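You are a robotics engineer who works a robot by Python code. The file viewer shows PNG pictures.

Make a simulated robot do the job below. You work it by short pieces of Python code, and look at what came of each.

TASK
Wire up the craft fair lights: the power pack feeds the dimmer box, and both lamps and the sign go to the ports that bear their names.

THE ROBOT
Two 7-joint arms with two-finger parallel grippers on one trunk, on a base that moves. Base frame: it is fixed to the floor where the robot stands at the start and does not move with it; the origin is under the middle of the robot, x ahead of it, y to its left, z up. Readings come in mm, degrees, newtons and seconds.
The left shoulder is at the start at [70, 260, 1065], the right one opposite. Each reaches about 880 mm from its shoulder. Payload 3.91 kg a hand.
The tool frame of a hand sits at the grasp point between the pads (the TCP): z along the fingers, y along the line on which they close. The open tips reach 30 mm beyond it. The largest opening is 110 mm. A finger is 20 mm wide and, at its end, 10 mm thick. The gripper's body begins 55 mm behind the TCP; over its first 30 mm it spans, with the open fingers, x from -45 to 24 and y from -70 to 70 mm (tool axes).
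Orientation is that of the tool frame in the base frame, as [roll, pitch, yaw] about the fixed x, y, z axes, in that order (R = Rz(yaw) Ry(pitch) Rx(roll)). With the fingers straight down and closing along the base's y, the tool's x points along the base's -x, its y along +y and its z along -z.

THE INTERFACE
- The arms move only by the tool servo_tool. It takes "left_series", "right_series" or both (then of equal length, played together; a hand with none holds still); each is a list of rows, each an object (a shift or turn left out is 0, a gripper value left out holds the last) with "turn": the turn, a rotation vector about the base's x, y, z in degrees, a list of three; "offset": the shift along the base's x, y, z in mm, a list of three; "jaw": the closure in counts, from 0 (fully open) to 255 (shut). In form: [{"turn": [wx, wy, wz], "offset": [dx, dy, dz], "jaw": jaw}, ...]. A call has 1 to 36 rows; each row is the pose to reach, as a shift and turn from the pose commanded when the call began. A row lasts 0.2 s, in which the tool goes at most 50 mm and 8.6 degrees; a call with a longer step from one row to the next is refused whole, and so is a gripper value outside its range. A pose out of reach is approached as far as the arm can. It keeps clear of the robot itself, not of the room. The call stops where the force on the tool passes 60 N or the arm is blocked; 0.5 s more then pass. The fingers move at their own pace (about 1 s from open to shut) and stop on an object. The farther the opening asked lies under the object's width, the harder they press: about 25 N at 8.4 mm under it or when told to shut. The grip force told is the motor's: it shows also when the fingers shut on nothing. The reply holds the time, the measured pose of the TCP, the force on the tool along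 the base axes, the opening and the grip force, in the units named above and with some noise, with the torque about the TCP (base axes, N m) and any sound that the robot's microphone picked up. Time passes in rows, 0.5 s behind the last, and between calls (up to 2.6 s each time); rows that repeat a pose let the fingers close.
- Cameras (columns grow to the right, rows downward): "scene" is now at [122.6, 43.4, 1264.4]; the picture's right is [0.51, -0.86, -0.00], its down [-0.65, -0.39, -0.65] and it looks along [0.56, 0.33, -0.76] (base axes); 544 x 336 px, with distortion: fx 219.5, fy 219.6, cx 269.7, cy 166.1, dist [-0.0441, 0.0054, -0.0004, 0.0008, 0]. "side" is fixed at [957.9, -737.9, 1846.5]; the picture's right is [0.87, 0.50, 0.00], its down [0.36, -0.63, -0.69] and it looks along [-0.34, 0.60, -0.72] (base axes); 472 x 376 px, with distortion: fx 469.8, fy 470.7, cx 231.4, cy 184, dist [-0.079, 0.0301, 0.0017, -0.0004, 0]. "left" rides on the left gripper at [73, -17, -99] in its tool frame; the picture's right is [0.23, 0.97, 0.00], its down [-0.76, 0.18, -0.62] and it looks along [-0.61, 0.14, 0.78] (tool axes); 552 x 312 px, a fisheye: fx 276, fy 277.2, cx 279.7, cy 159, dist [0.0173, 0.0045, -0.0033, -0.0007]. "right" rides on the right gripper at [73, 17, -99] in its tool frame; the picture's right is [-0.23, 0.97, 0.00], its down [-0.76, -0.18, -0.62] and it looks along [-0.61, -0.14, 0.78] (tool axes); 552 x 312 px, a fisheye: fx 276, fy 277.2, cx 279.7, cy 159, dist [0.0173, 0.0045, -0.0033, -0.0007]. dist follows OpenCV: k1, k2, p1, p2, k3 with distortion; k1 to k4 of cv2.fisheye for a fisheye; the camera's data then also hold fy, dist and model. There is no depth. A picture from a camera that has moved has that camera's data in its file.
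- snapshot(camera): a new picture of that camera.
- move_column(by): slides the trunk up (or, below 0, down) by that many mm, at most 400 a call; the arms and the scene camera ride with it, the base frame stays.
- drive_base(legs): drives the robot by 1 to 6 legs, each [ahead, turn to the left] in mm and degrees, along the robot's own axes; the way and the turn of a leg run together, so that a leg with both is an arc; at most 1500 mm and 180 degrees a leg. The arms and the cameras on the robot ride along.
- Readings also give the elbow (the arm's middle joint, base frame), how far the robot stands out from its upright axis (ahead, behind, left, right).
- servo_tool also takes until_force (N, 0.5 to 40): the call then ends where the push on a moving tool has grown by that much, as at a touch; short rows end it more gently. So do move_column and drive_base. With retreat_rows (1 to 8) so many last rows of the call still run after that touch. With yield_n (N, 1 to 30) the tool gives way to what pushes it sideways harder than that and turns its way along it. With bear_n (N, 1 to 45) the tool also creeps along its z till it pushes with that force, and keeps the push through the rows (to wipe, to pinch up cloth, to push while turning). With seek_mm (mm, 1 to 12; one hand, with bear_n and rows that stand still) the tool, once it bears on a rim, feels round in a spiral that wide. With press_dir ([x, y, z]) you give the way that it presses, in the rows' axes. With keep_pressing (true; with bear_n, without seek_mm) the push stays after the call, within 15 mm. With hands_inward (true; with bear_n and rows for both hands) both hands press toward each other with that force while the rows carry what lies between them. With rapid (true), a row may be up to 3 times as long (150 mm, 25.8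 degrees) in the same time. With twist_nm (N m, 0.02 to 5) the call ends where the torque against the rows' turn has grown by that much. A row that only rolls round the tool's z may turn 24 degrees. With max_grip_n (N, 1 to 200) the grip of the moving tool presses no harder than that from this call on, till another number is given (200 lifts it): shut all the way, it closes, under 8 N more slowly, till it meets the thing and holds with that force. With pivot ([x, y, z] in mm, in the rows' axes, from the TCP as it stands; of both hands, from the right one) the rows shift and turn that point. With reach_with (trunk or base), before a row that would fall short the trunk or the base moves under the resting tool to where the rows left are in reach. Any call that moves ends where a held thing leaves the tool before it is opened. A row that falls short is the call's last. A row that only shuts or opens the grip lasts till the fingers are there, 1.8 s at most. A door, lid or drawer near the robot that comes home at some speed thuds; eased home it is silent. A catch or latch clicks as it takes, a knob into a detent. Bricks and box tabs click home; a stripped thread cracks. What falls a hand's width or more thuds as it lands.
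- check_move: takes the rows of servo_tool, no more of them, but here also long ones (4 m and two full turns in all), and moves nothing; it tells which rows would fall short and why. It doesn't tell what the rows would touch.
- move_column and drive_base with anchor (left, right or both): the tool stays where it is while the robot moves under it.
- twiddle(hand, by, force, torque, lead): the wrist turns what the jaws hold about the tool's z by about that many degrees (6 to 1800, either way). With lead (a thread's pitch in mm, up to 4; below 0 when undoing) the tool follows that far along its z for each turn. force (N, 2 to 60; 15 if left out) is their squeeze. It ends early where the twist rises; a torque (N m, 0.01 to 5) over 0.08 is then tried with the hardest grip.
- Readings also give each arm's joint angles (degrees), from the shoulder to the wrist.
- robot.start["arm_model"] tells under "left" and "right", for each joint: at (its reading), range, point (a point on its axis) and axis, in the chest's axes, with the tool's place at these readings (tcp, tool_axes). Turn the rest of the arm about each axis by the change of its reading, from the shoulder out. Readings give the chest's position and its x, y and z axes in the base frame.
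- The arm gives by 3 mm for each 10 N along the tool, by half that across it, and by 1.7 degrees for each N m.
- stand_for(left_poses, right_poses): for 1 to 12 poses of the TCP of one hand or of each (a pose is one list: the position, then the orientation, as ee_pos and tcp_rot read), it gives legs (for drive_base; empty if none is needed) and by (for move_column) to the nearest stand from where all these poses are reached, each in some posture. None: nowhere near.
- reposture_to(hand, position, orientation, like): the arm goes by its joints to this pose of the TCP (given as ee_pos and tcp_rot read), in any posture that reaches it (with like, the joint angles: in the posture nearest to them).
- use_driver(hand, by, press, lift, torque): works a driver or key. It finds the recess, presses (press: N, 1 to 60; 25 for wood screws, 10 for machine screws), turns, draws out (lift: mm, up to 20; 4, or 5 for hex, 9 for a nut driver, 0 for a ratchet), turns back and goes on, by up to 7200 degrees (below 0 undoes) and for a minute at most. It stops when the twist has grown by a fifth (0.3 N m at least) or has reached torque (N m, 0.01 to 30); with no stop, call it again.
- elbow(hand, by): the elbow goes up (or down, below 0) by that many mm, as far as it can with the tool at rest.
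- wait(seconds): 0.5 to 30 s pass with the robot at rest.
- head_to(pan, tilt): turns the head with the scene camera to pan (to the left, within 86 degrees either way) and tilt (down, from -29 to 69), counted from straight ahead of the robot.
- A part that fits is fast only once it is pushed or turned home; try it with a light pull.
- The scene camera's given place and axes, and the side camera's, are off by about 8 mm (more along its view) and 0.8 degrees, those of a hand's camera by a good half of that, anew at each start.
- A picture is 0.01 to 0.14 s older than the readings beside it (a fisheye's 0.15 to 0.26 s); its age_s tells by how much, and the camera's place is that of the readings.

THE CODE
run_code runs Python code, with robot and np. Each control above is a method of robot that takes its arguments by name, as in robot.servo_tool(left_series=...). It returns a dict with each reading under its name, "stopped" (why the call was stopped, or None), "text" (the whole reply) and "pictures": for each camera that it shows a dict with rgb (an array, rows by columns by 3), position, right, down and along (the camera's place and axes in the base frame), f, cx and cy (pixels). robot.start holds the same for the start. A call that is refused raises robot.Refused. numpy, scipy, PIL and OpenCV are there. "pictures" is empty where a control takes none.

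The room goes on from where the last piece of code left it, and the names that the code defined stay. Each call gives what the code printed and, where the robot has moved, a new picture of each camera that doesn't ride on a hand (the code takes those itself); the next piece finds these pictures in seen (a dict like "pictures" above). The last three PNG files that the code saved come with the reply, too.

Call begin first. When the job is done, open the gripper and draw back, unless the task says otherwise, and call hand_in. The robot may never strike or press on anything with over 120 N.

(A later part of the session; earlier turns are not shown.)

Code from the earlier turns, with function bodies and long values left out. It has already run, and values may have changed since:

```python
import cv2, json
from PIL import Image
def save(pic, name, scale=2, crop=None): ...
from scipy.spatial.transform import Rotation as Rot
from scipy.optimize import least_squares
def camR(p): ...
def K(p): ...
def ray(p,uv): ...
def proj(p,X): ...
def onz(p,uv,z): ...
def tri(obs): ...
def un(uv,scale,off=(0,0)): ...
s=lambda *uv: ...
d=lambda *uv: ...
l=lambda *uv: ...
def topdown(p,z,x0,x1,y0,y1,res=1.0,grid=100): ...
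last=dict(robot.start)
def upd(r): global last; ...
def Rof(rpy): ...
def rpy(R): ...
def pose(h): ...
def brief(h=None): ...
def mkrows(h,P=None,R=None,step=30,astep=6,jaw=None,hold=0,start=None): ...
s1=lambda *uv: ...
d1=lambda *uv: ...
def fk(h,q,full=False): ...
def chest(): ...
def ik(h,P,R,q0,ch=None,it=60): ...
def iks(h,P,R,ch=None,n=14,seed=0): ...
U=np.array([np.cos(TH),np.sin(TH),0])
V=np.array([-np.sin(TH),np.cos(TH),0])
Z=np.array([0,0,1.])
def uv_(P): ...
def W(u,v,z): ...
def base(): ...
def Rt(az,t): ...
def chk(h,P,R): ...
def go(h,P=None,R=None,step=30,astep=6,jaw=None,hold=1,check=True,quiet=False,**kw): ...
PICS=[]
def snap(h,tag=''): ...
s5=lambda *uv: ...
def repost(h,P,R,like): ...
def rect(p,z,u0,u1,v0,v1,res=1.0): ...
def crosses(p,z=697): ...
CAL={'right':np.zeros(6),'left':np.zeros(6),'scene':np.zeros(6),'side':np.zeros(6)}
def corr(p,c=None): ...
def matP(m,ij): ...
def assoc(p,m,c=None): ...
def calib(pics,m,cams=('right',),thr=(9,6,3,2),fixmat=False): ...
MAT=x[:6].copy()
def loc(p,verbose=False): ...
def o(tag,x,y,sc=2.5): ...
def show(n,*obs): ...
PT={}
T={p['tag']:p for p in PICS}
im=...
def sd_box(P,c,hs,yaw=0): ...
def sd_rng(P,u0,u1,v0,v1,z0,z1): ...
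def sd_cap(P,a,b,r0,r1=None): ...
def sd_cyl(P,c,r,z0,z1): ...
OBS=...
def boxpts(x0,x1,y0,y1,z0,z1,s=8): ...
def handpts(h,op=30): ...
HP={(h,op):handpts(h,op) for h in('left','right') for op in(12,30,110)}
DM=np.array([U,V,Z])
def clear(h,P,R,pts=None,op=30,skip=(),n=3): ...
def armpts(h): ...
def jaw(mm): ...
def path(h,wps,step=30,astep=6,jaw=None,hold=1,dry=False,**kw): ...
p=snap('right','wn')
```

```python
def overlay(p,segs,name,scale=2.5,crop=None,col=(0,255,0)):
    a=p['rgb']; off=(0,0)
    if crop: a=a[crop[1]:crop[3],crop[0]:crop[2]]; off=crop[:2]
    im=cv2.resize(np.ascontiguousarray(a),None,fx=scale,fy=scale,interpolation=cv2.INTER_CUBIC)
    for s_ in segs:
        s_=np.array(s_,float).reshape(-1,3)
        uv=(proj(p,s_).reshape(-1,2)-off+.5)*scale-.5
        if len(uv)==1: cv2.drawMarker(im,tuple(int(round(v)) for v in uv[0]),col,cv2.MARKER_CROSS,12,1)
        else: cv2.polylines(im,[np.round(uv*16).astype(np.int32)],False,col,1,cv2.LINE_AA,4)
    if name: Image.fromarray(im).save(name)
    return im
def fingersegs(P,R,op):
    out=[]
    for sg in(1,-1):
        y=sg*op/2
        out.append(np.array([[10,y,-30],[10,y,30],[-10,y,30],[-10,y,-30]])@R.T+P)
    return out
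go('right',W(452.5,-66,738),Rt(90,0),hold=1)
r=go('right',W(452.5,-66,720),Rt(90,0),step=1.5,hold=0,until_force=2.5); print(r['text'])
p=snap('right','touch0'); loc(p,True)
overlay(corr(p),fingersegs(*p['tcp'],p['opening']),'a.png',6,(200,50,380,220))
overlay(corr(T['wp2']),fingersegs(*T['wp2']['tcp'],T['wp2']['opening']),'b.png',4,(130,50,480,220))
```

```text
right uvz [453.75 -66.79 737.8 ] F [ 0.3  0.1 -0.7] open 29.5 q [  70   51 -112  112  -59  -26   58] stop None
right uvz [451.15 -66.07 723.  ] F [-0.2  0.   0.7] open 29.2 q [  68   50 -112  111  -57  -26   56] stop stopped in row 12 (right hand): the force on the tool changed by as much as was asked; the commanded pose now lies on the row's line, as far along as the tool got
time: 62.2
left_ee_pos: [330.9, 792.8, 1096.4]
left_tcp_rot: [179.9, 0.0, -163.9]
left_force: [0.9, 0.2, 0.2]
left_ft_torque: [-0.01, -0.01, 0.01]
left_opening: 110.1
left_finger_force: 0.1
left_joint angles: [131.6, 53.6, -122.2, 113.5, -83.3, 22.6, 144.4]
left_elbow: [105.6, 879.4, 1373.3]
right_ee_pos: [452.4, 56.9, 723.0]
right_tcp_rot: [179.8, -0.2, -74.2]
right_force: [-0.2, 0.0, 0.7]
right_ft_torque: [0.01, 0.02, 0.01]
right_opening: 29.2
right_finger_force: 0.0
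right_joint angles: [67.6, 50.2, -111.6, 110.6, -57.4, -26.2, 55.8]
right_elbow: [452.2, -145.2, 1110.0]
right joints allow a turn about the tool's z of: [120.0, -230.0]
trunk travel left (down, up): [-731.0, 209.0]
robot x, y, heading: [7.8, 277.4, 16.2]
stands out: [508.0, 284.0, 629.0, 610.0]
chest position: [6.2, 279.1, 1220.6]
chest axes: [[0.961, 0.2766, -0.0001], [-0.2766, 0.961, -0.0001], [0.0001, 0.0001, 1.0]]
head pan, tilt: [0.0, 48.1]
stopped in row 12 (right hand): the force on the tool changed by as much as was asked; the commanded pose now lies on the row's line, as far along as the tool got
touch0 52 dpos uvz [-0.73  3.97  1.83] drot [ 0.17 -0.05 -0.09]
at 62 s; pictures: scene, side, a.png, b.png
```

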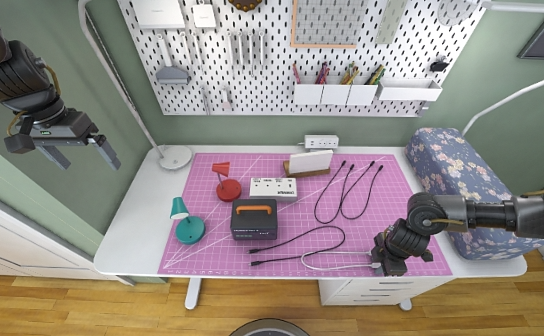

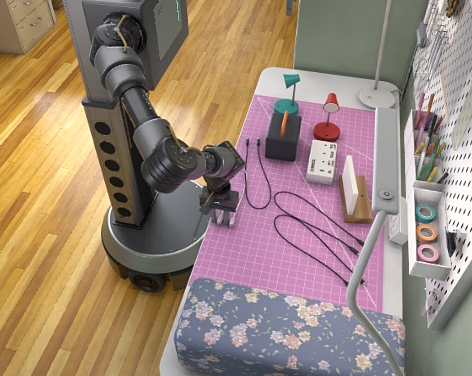

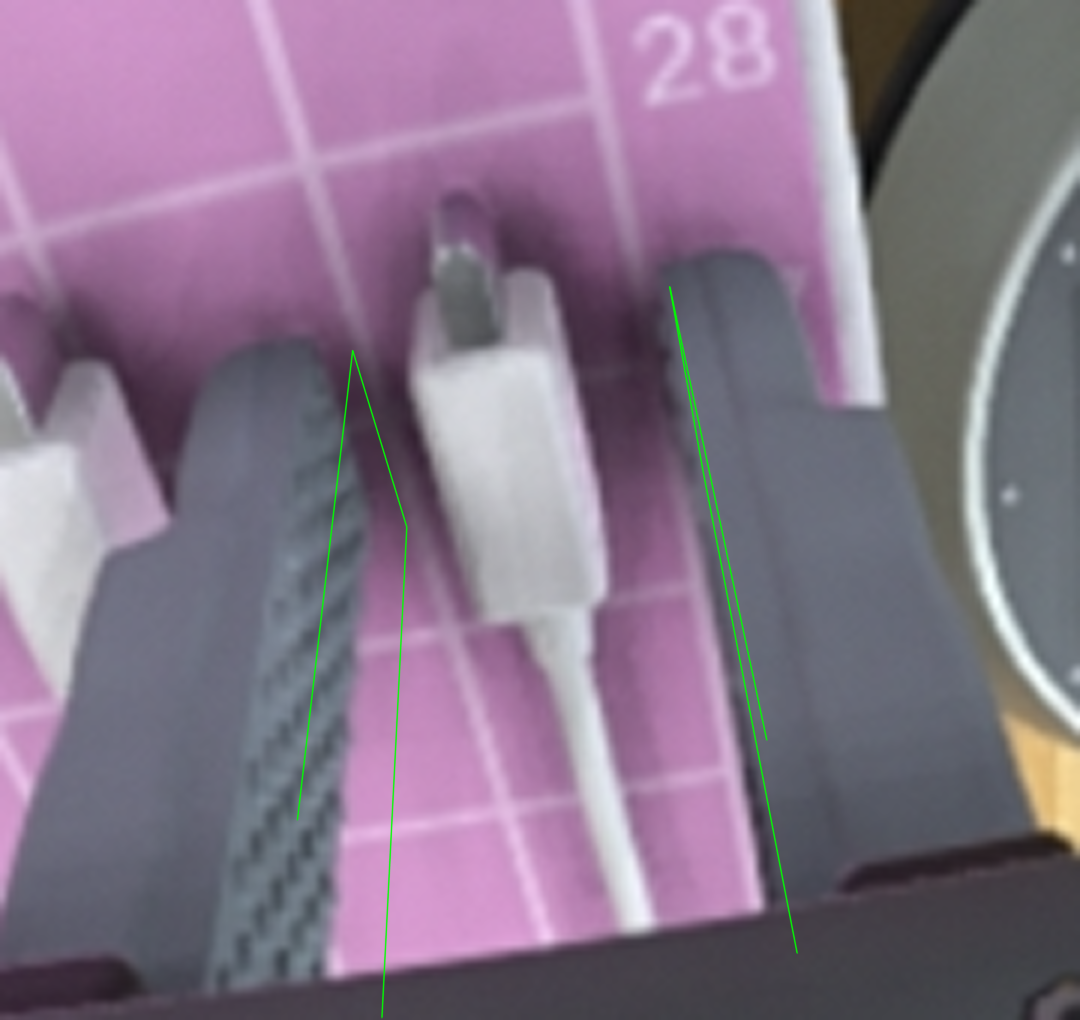

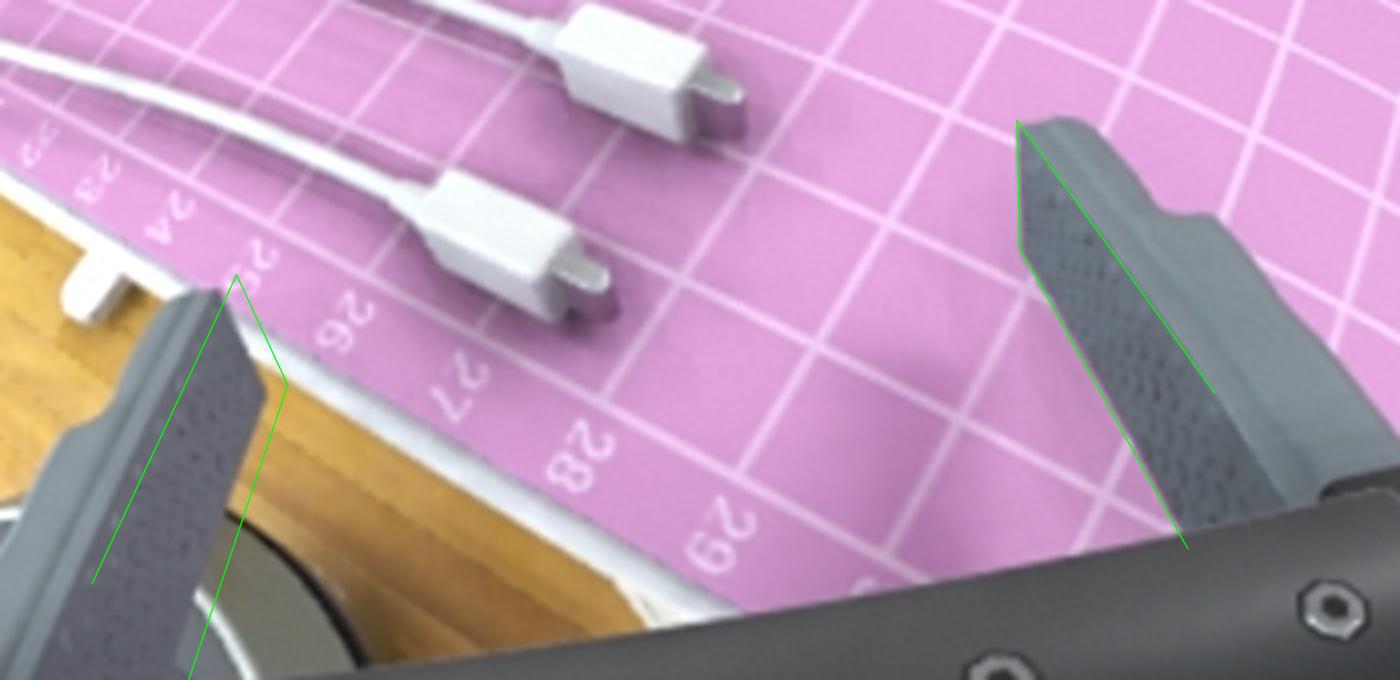

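```python
T={p['tag']:p for p in PICS}
FING={'right':[(T['wp2'],un((219,290),4,(130,50)),(10,-54.8,30)),(T['wp2'],un((267,392),4,(130,50)),(-10,-54.8,30)),(T['wp2'],un((1018,123),4,(130,50)),(10,54.8,30)),(T['wp2'],un((1021,252),4,(130,50)),(-10,54.8,30)),
 (T['touch0'],un((314,340),6,(200,50)),(10,-14.6,30)),(T['touch0'],un((368,515),6,(200,50)),(-10,-14.6,30)),(T['touch0'],un((657,272),6,(200,50)),(10,14.6,30))]}
def calib2(pics,h,m0,wf=1.0,zfix=None,fixmat=False):
    for p in pics:
        if 'ij' not in p:
            q=loc(p); P=onz(q,p['X'][:,2:],MAT[3])-W(MAT[0],MAT[1],MAT[3]); a=np.radians(MAT[2]); uu=np.cos(a)*U+np.sin(a)*V; vv=np.cross(Z,uu)
            f=np.c_[P@uu/MAT[4],P@vv/MAT[5]]; p['ij']=np.round(f); p['ok']=np.linalg.norm(f-p['ij'],axis=1)*25<1.5
    n=len(pics)
    def f(x):
        m=x[:6];c=x[6:12];o_=[]
        for i,p in enumerate(pics):
            dlt=x[12+6*i:18+6*i]
            o_.append(((proj(corr(p,c+dlt),matP(m,p['ij'][p['ok']]))-p['X'][p['ok'],2:])/0.4).ravel())
            o_.append(dlt/np.array([.6,.6,.6,.12,.12,.12]))
        for p,uv,X in FING.get(h,[]):
            o_.append(wf*(proj(corr(p,c),p['tcp'][1]@np.array(X)+p['tcp'][0])-uv))
        o_.append(c/np.array([5,5,5,.5,.5,.5]))
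        if zfix: o_.append([(m[3]-zfix)/0.2])
        if fixmat: o_.append((m-m0)*1000)
        return np.concatenate(o_)
    s_=least_squares(f,np.r_[m0,CAL[h],np.zeros(6*n)]); x=s_.x
    print('mat',x[:6],'cal',x[6:12],'rms delta',x[12:].reshape(-1,6).std(0),'cost',s_.cost,len(s_.fun))
    print('fing',[np.round(proj(corr(p,x[6:12]),p['tcp'][1]@np.array(X)+p['tcp'][0])-uv,1).tolist() for p,uv,X in FING.get(h,[])])
    return x
rp=[p for p in PICS if p['cam']=='right']
xa=calib2(rp,'right',MAT,wf=0); xb=calib2(rp,'right',MAT,wf=1); xc=calib2(rp,'right',MAT,wf=1,zfix=693.3)
```

```text
mat [689.96 112.9    0.53 691.58  25.35  25.28] cal [-2.45  1.8   0.66 -0.2   0.21 -0.13] rms delta [0.45 0.43 0.45 0.09 0.08 0.05] cost 195.7591706029095 2210
fing [[-1.4, -4.8], [0.0, -1.9], [-0.0, -3.8], [0.2, -2.5], [2.4, 0.1], [3.0, 1.5], [-0.2, 0.3]]
mat [690.47 112.85   0.5  691.56  25.37  25.3 ] cal [-2.27  1.32  0.43 -0.18  0.22 -0.1 ] rms delta [0.49 0.49 0.42 0.09 0.08 0.05] cost 222.76270190785914 2210
fing [[-1.7, -3.8], [-0.2, -0.9], [-0.5, -2.7], [-0.3, -1.6], [2.0, 1.2], [2.7, 2.5], [-0.6, 1.3]]
mat [690.09 112.45   0.52 693.12  25.35  25.28] cal [-2.29  1.57 -0.88 -0.18  0.22 -0.12] rms delta [0.47 0.57 0.43 0.08 0.08 0.05] cost 226.73910513341514 2211
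fing [[-0.8, -3.9], [0.5, -1.3], [-1.4, -2.5], [-1.1, -1.6], [2.3, 1.2], [2.9, 2.2], [-0.8, 1.4]]
at 62 s; pictures: none, as the robot has not moved
```

```python
x=calib2(rp,'right',MAT,wf=0.4,zfix=692.4)
MAT=x[:6].copy(); CAL['right']=x[6:12].copy()
for p in PICS: p.pop('loc',None); loc(p,True)
PT['IN']=show('IN',o('ov',519,274),o('dimmer',852,304),o('cross',1356,170),o('mid2',286,94))
PT['RED']=show('RED',o('ov',459,279),o('dimmer',742,287),o('cross',1315,71),o('mid2',233,86))
PT['SIGN']=show('SIGN',o('ov',403,284),o('dimmer',635,273),o('mid2',189,79))
PT['TEAL']=show('TEAL',o('ov',352,289),o('dimmer',536,261),o('mid2',152,74))
PT['red']=show('red',o('ov',290,303),o('dimmer',407,254),o('sign',280,504),o('mid2',118,76))
PT['teal']=show('teal',o('ov',172,553),o('dimmer',192,580),o('sign',143,712),o('packfront',296,120))
PT['sign']=show('sign',o('sign',763,343),o('far',159,520))
show('panel top R front',o('ov',776,33),o('sign',985,438),o('dimmer',1350,88),o('far',64,592))
show('panel top R back',o('ov',772,9),o('sign',980,398),o('dimmer',1344,54),o('far',50,518))
show('panel top L front',o('ov',473,112),o('sign',518,441),o('dimmer',908,33))
show('green1',o('packfront',566,141),o('near',1041,173))
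show('green4',o('packfront',474,124),o('near',989,35))
```

```text
mat [689.95 112.68   0.53 692.34  25.35  25.28] cal [-2.4   1.77 -0.13 -0.2   0.22 -0.13] rms delta [0.45 0.47 0.44 0.08 0.08 0.05] cost 201.3163145004887 2211
fing [[-1.0, -4.5], [0.3, -1.8], [-0.7, -3.3], [-0.4, -2.2], [2.4, 0.5], [3.0, 1.7], [-0.4, 0.7]]
ov 125 dpos uvz [-0.39 -0.42 -0.8 ] drot [-0.12 -0.06  0.05]
sign 64 dpos uvz [-0.23 -0.91  0.25] drot [-0.1   0.03  0.02]
dimmer 107 dpos uvz [-0.23  0.28 -0.08] drot [ 0.11  0.06 -0.  ]
mid 95 dpos uvz [ 0.37  0.78 -0.17] drot [-0.05 -0.06 -0.  ]
far 52 dpos uvz [ 0.42  0.33 -0.03] drot [-0.05 -0.05  0.04]
mid2 134 dpos uvz [ 0.2  -0.06  0.17] drot [-0.09  0.01  0.04]
white 73 dpos uvz [-1.29  0.    0.09] drot [0.02 0.02 0.  ]
cross 45 dpos uvz [-0.12  0.04 -0.88] drot [-0.02 -0.06 -0.02]
near 20 dpos uvz [0.29 1.14 0.62] drot [ 0.11  0.03 -0.08]
packfront 81 dpos uvz [0.65 0.05 1.06] drot [-0.15  0.17  0.01]
crossclose 67 dpos uvz [-0.2  -0.75 -0.79] drot [ 0.06 -0.12  0.06]
whiteplugs 69 dpos uvz [-0.18 -0.65  0.33] drot [0.09 0.03 0.04]
wp2 84 dpos uvz [ 0.04 -0.47  0.42] drot [ 0.05 -0.03 -0.01]
wn 81 dpos uvz [ 0.63 -0.24  0.34] drot [ 0.14  0.13 -0.12]
touch0 52 dpos uvz [0.   0.65 0.06] drot [-0.1  -0.13 -0.04]
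IN [739.23 199.27 732.52] [0.5, 0.3, 0.6, 0.6]
RED [738.47 243.29 732.61] [0.2, 0.2, 0.3, 0.2]
SIGN [737.95 287.46 732.54] [0.2, 0.2, 0.1]
TEAL [737.57 331.79 732.24] [0.2, 0.3, 0.2]
red [736.33 409.02 714.77] [0.5, 0.6, 0.9, 0.9]
teal [529.62 543.7  714.85] [1.4, 0.8, 0.3, 0.4]
sign [881.78 126.1  719.86] [0.5, 0.5]
panel top R front [839.73  32.49 818.61] [1.0, 1.0, 0.8, 0.5]
panel top R back [853.86  34.65 819.17] [0.4, 1.0, 0.6, 0.3]
panel top L front [809.4  197.98 817.91] [0.8, 0.7, 0.4]
green1 [529.13 339.3  736.5 ] [0.1, 0.1]
green4 [528.2  382.19 736.61] [0.3, 0.3]
at 62 s; pictures: none, as the robot has not moved
```

```python
for k in list(OBS):
    OBS[k]=(lambda f:(lambda P:f(P+np.array([-1.3,0,5.1]))))(OBS[k])
OBS['redbase']=lambda P:sd_cyl(P,(733.5,440),45,692,715)
OBS['tealbase']=lambda P:sd_cyl(P,(559,553),45,692,715)
ZT=692.4
def grip(h,mm=None,hold=2,**kw):
    j=255 if mm is None else jaw(mm)
    r=upd(robot.servo_tool(**{h+'_series':[{'jaw':j}]*hold},**kw))
    print(h,'open',r[h+'_opening'],'gf',r[h+'_finger_force'],'F',np.array(r[h+'_force']),'stop',r['stopped']); return r
def look(pan=0,tilt=52,name='c.png',crop=(130,110,460,300),scale=4):
    p=snap('scene'); save(p,name,scale,crop); return p
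go('right',W(452.5,-66,725.3),Rt(90,0))
grip('right')
p=snap('right','wgrip'); save(p,'a.png',5,(190,50,400,230))
path('right',[(W(460,-50,790),None),(W(520,60,880),None)],step=20)
look()
```

```text
right uvz [452.81 -66.84 725.1 ] F [-0.1  0.5  0. ] open 29.1 q [  68   51 -111  111  -57  -26   56] stop None
right open 11.0 gf 24.6 F [0.2 0.7 0.2] stop None
right uvz [520.48  57.81 879.7 ] F [ 0.7 -0.6 -0.4] open 11.0 q [  92   32 -110  118  -72   -8   86] stop None []
at 67 s; pictures: scene, side, a.png, c.png
```

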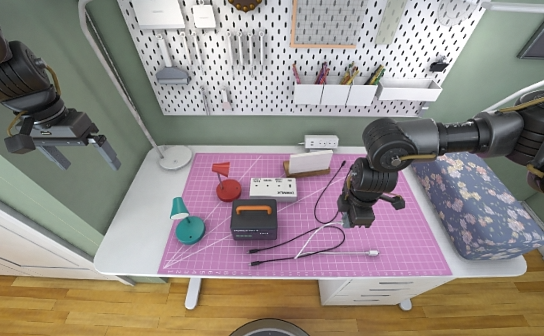

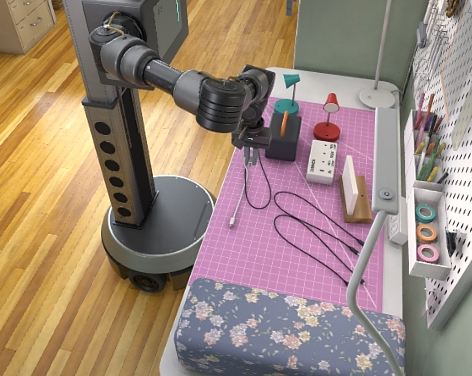

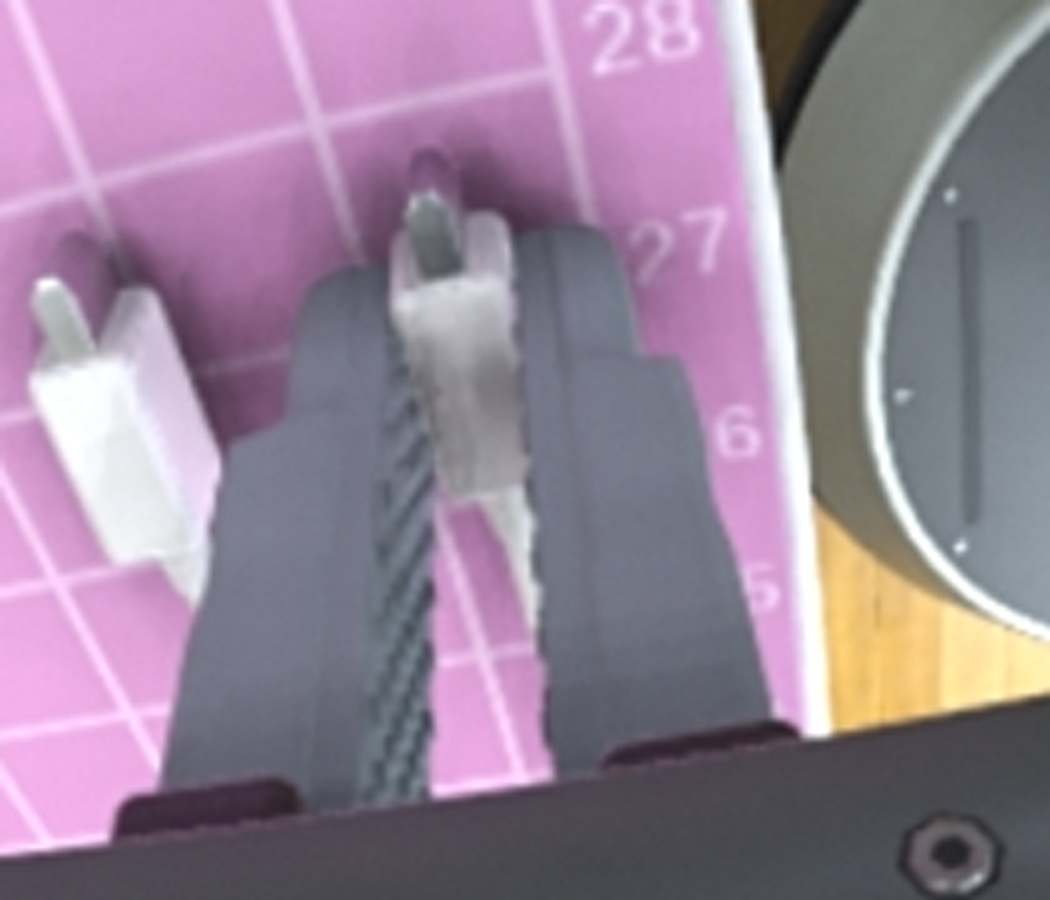

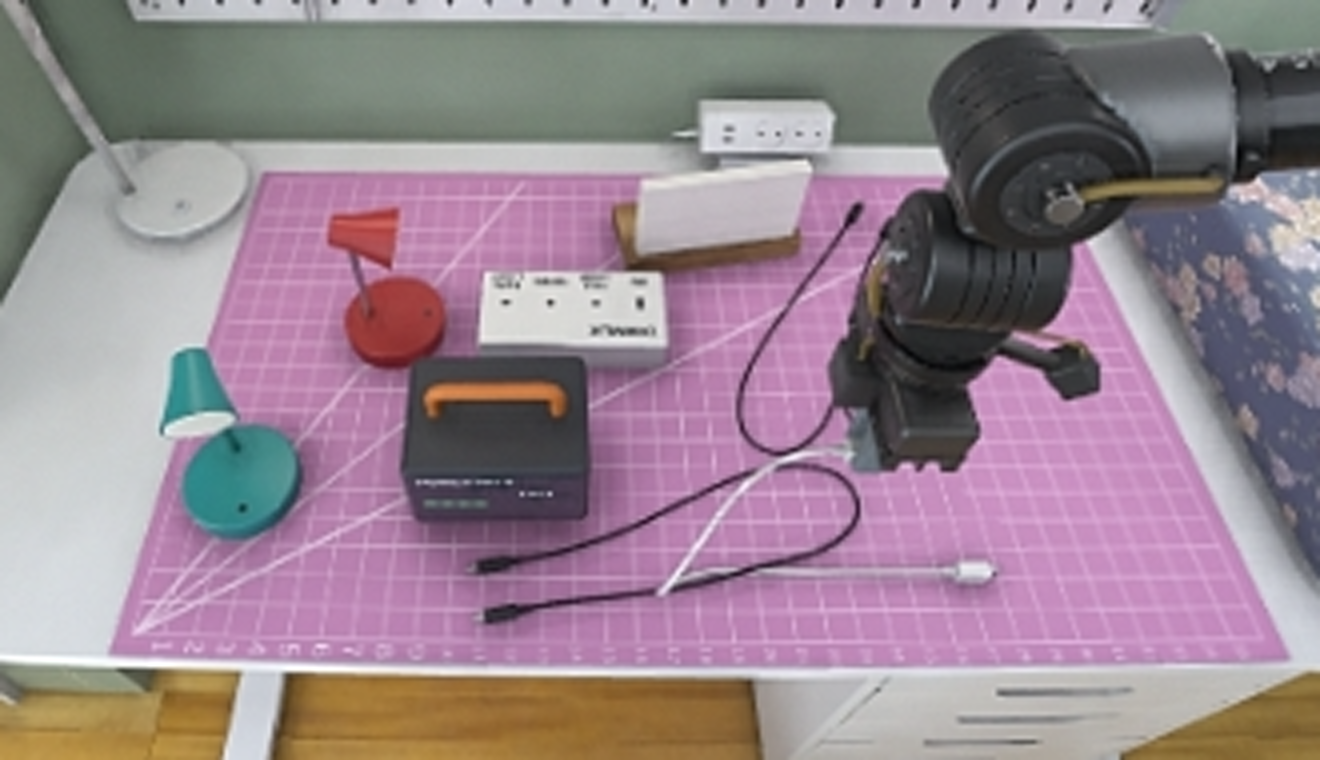

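```python
path('right',[(W(540,200,900),Rt(90,10))],step=15)
r=upd(robot.move_column(by=100)); brief('right')
look(name='a.png')
```

```text
right uvz [539.72 202.01 900.2 ] F [-0.4 -0.5 -0.6] open 11.0 q [  89   17 -103  108  -67   -5   90] stop None []
right pos [464.4 339.1 998.2] rot [-179.8    9.8  -74.4] F [ 0.7 -0.2 -0.3] T [-0.02, -0.03, -0.01] open 11.0 gf 25.2 
   q [89.2, 17.2, -103.3, 108.4, -67.4, -5.3, 90.3] elb [523.1, 71.9, 1315.2] stopped None
at 71 s; pictures: scene, side, a.png
```

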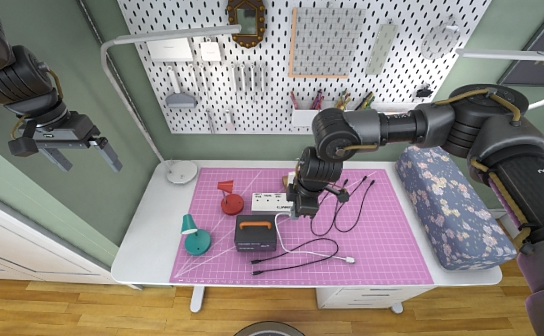

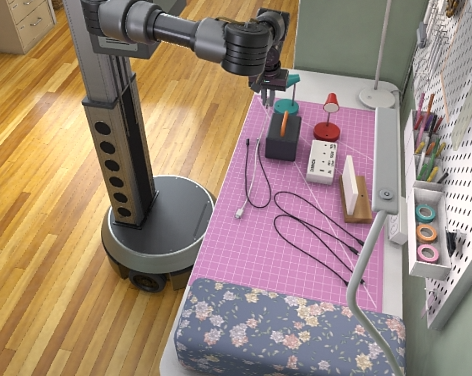

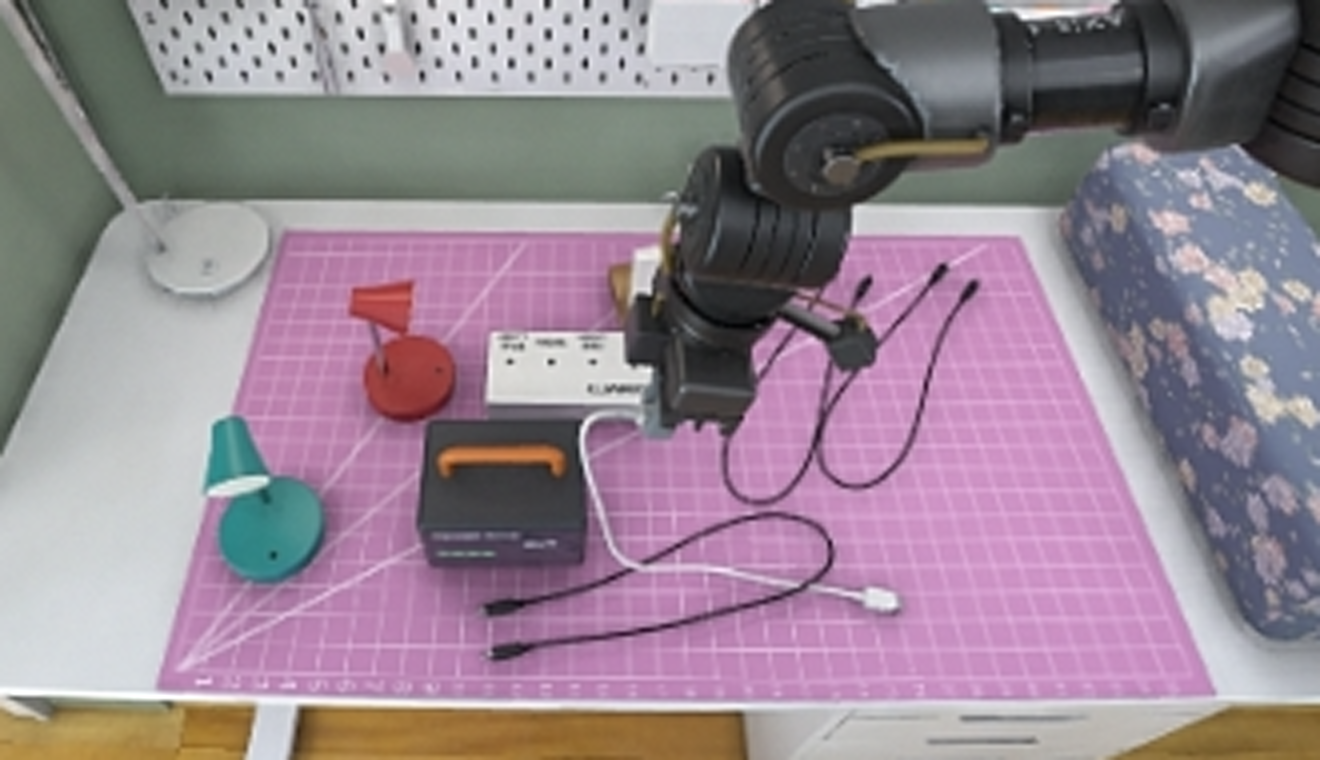

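```python
r=upd(robot.move_column(by=90))
look(name='a.png',crop=(150,140,430,310),scale=4)
path('right',[(W(540,215,1150),Rt(90,15))],step=10)
look(name='b.png',crop=(150,140,430,310),scale=4)
```

```text
right uvz [ 539.47  215.36 1151.2 ] F [-0.2  0.2 -0.8] open 10.9 q [ 94  20 -97 112 -68   0  93] stop None []
at 76 s; pictures: scene, side, a.png, b.png
```

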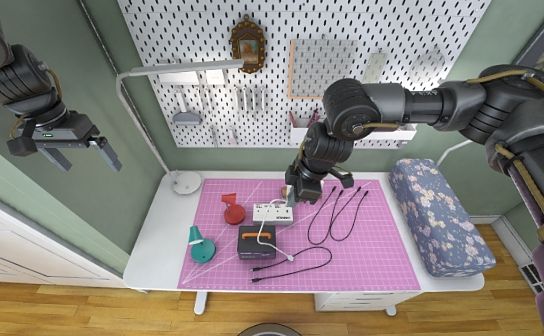

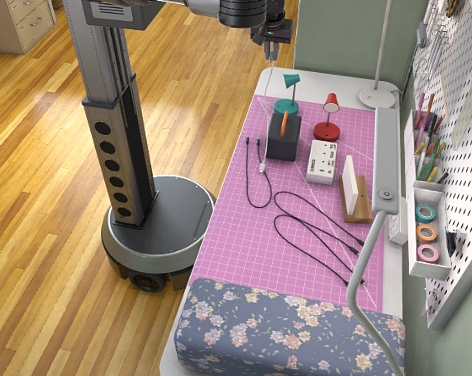

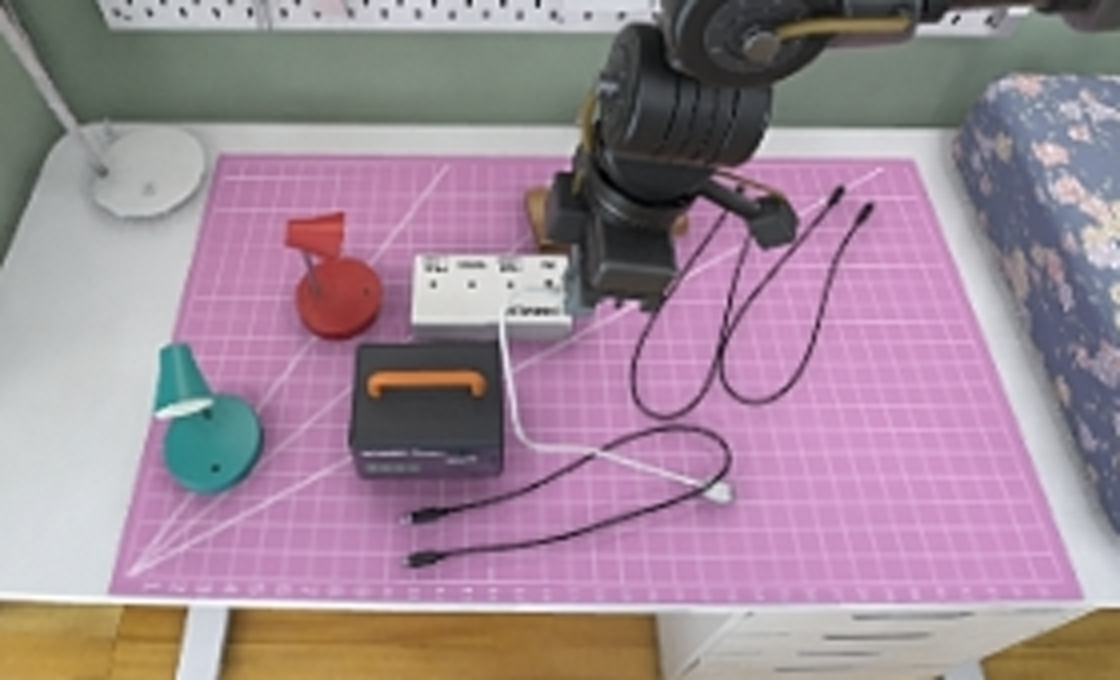

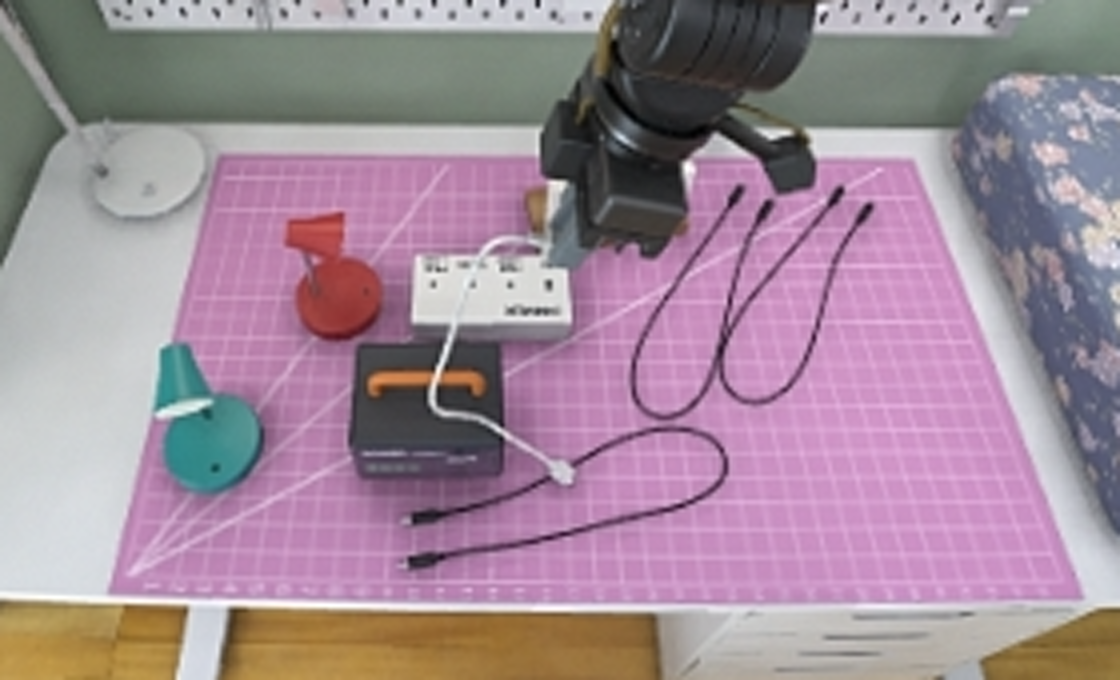

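```python
path('right',[(W(540,200,1185),Rt(90,15)),(W(540,-90,1185),Rt(90,15))],step=14,hold=3)
p1=look(name='a.png',crop=(200,120,480,310),scale=4); p2=snap('side'); save(p2,'b.png',4,(180,40,380,300)); brief('right')
```

```text
right uvz [ 540.29  -88.92 1187.2 ] F [-0.6  0.6  0.4] open 10.9 q [ 105   62 -105  114  -73   14   54] stop None []
right pos [ 544.4   58.7 1187.2] rot [-180.    14.9  -74.4] F [-0.6  0.6  0.4] T [0.0, 0.03, 0.0] open 10.9 gf 25.2 
   q [104.6, 62.0, -104.8, 114.1, -73.4, 14.5, 54.0] elb [424.6, -201.5, 1462.3] stopped None
at 82 s; pictures: scene, side, a.png, b.png
```

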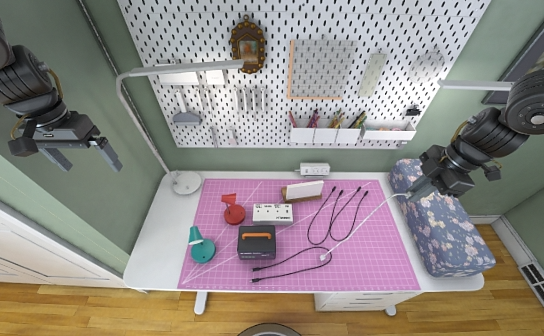

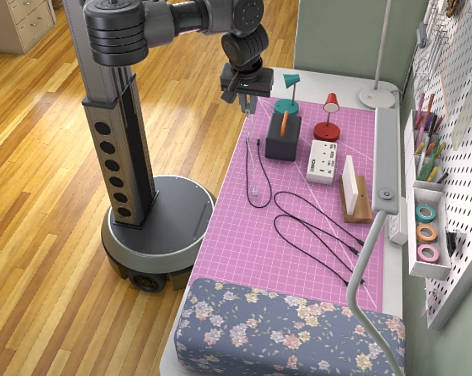

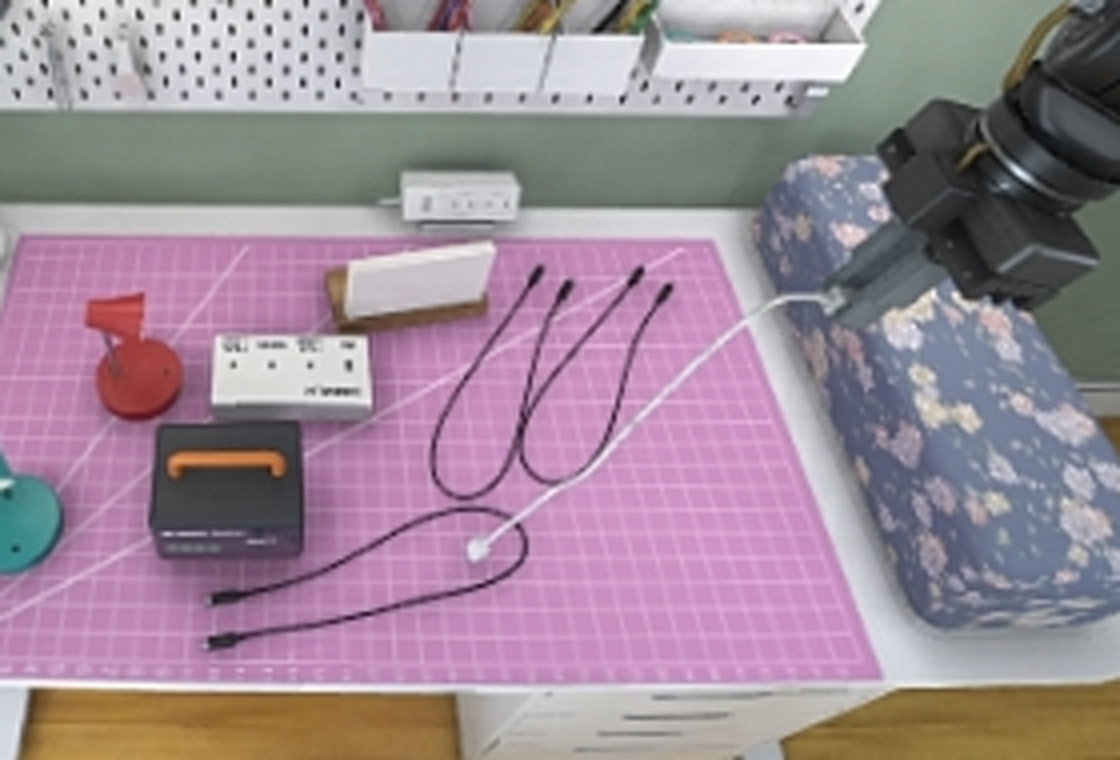

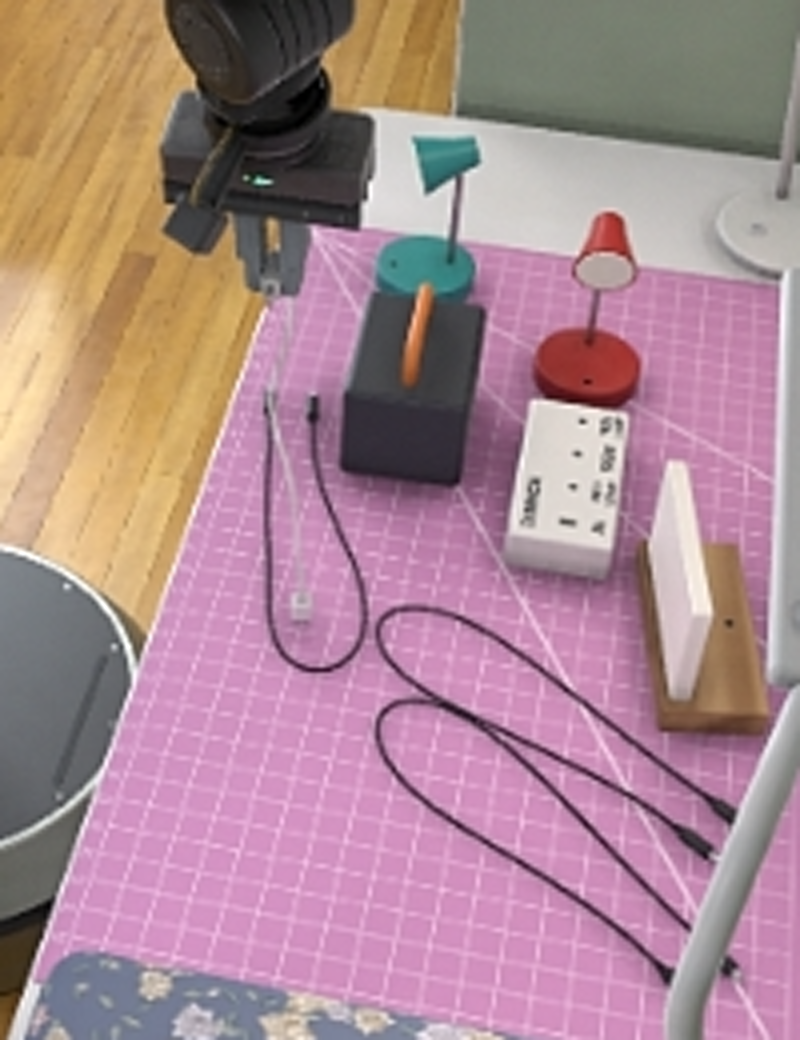

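```python
path('right',[(W(540,-90,1225),Rt(90,20)),(W(530,-210,1225),Rt(90,20))],step=12,hold=4)
p1=look(name='a.png',crop=(240,100,540,310),scale=4); p2=snap('side'); save(p2,'b.png',4,(180,40,380,300)); brief('right')
```

```text
right uvz [ 528.74 -211.39 1224.7 ] F [0.4 0.  0. ] open 10.9 q [ 121   71 -120   98  -79   28   28] stop None []
right pos [ 566.   -62.4 1224.7] rot [179.6  20.3 -74.9] F [0.4 0.  0. ] T [-0.03, 0.01, 0.01] open 10.9 gf 24.9 
   q [120.9, 71.4, -119.7, 98.2, -79.2, 27.6, 28.3] elb [368.8, -247.3, 1480.2] stopped None
at 88 s; pictures: scene, side, a.png, b.png
```

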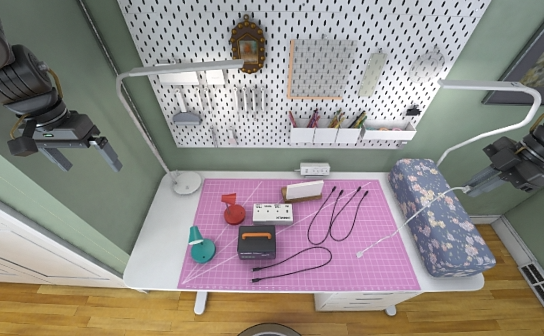

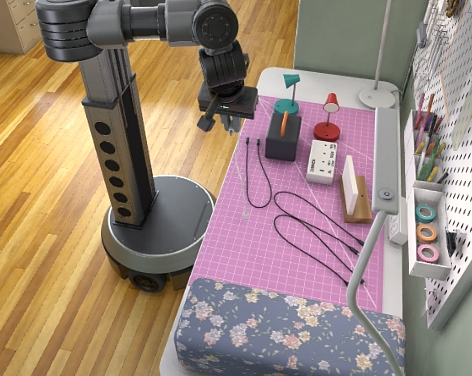

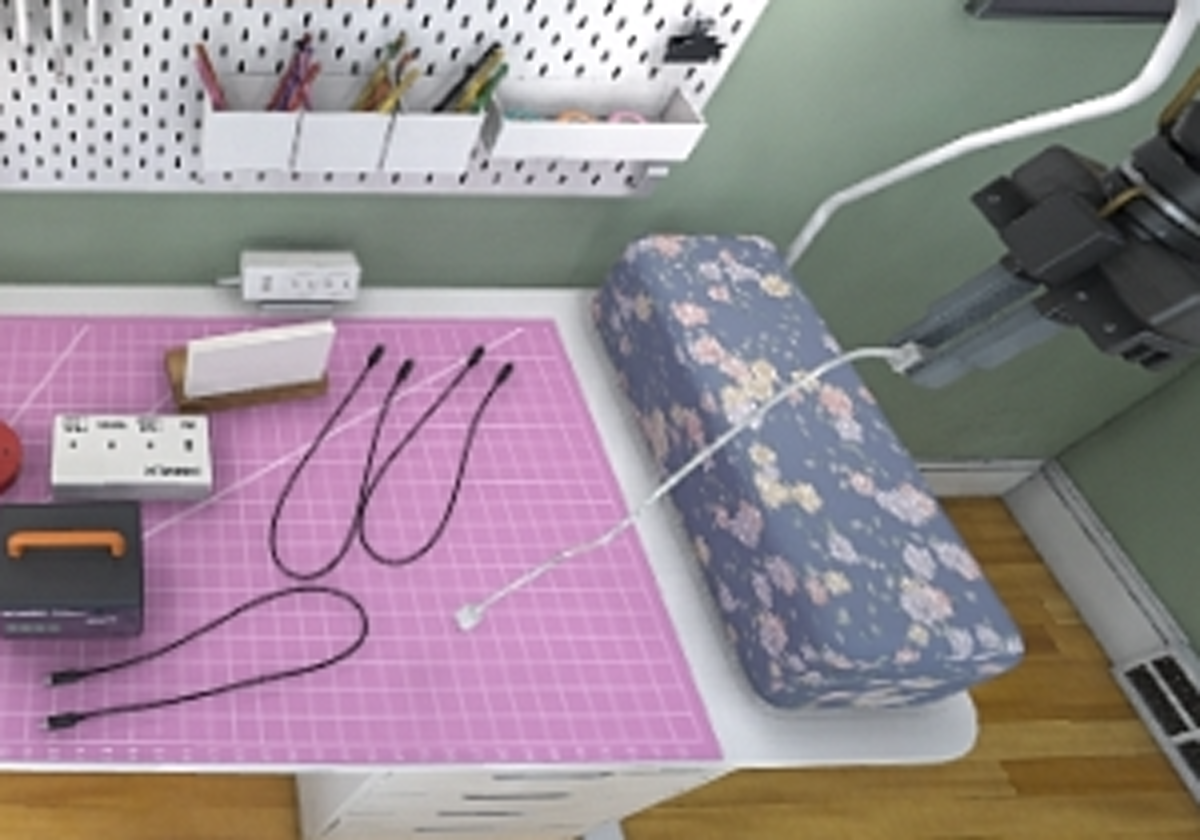

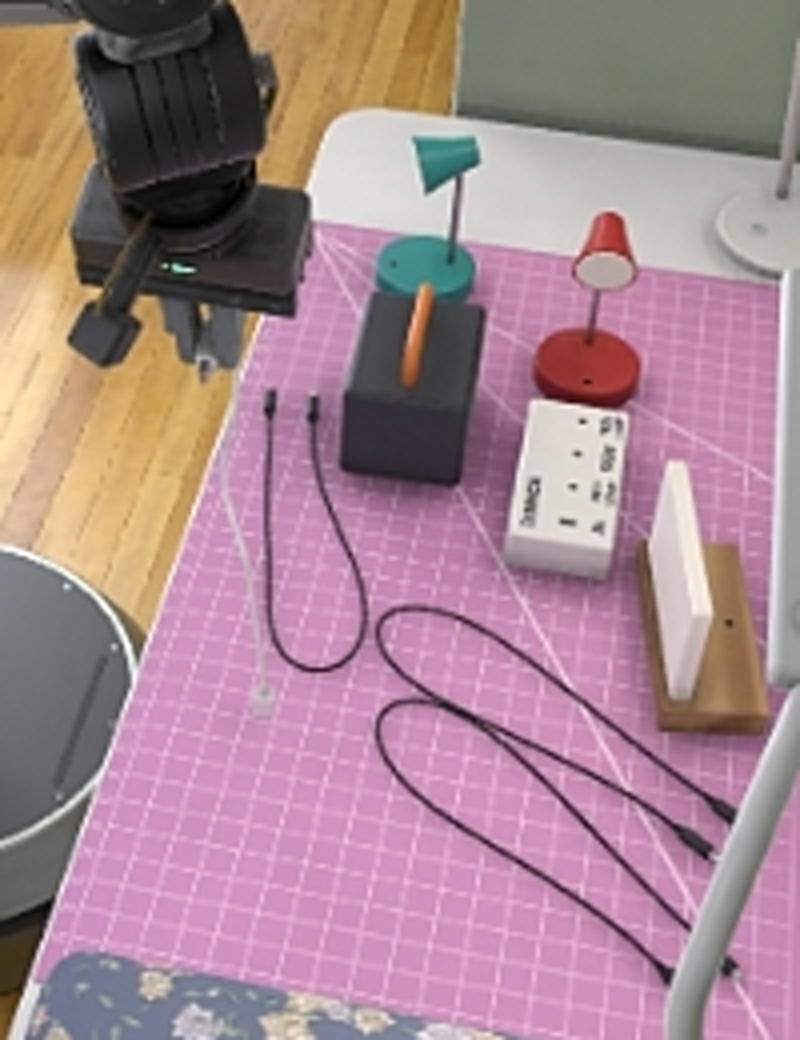

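```python
path('right',[(W(540,-210,1130),Rt(90,5))],step=15)
r=upd(robot.move_column(by=-190))
path('right',[(W(590,-230,900),Rt(150,0))],step=15,astep=4)
p1=look(name='a.png',crop=(240,120,540,310),scale=4); p2=snap('side'); save(p2,'b.png',4,(180,100,380,330)); brief('right');print(clear('right',*pose('right'),armpts('right')))
```

```text
right uvz [ 541.22 -210.18 1128.8 ] F [ 0.   0.1 -0.9] open 10.9 q [ 110   66 -125  102  -69    8   36] stop None []
right uvz [ 592.12 -229.8   899.6 ] F [0.  0.3 0.3] open 11.0 q [ 103   56 -126   88  -65    8  -28] stop None []
right pos [632.  -63.2 899.6] rot [179.5  -0.4 -14.8] F [0.  0.3 0.3] T [-0.05, -0.02, 0.01] open 11.0 gf 25.4 
   q [103.3, 56.5, -126.5, 88.1, -65.1, 7.6, -28.3] elb [446.0, -178.7, 1258.9] stopped None
[(86, 'fing', 'cushion'), (104, 'body', 'cushion'), (129, 'cam', 'cushion')]
at 99 s; pictures: scene, side, a.png, b.png
```

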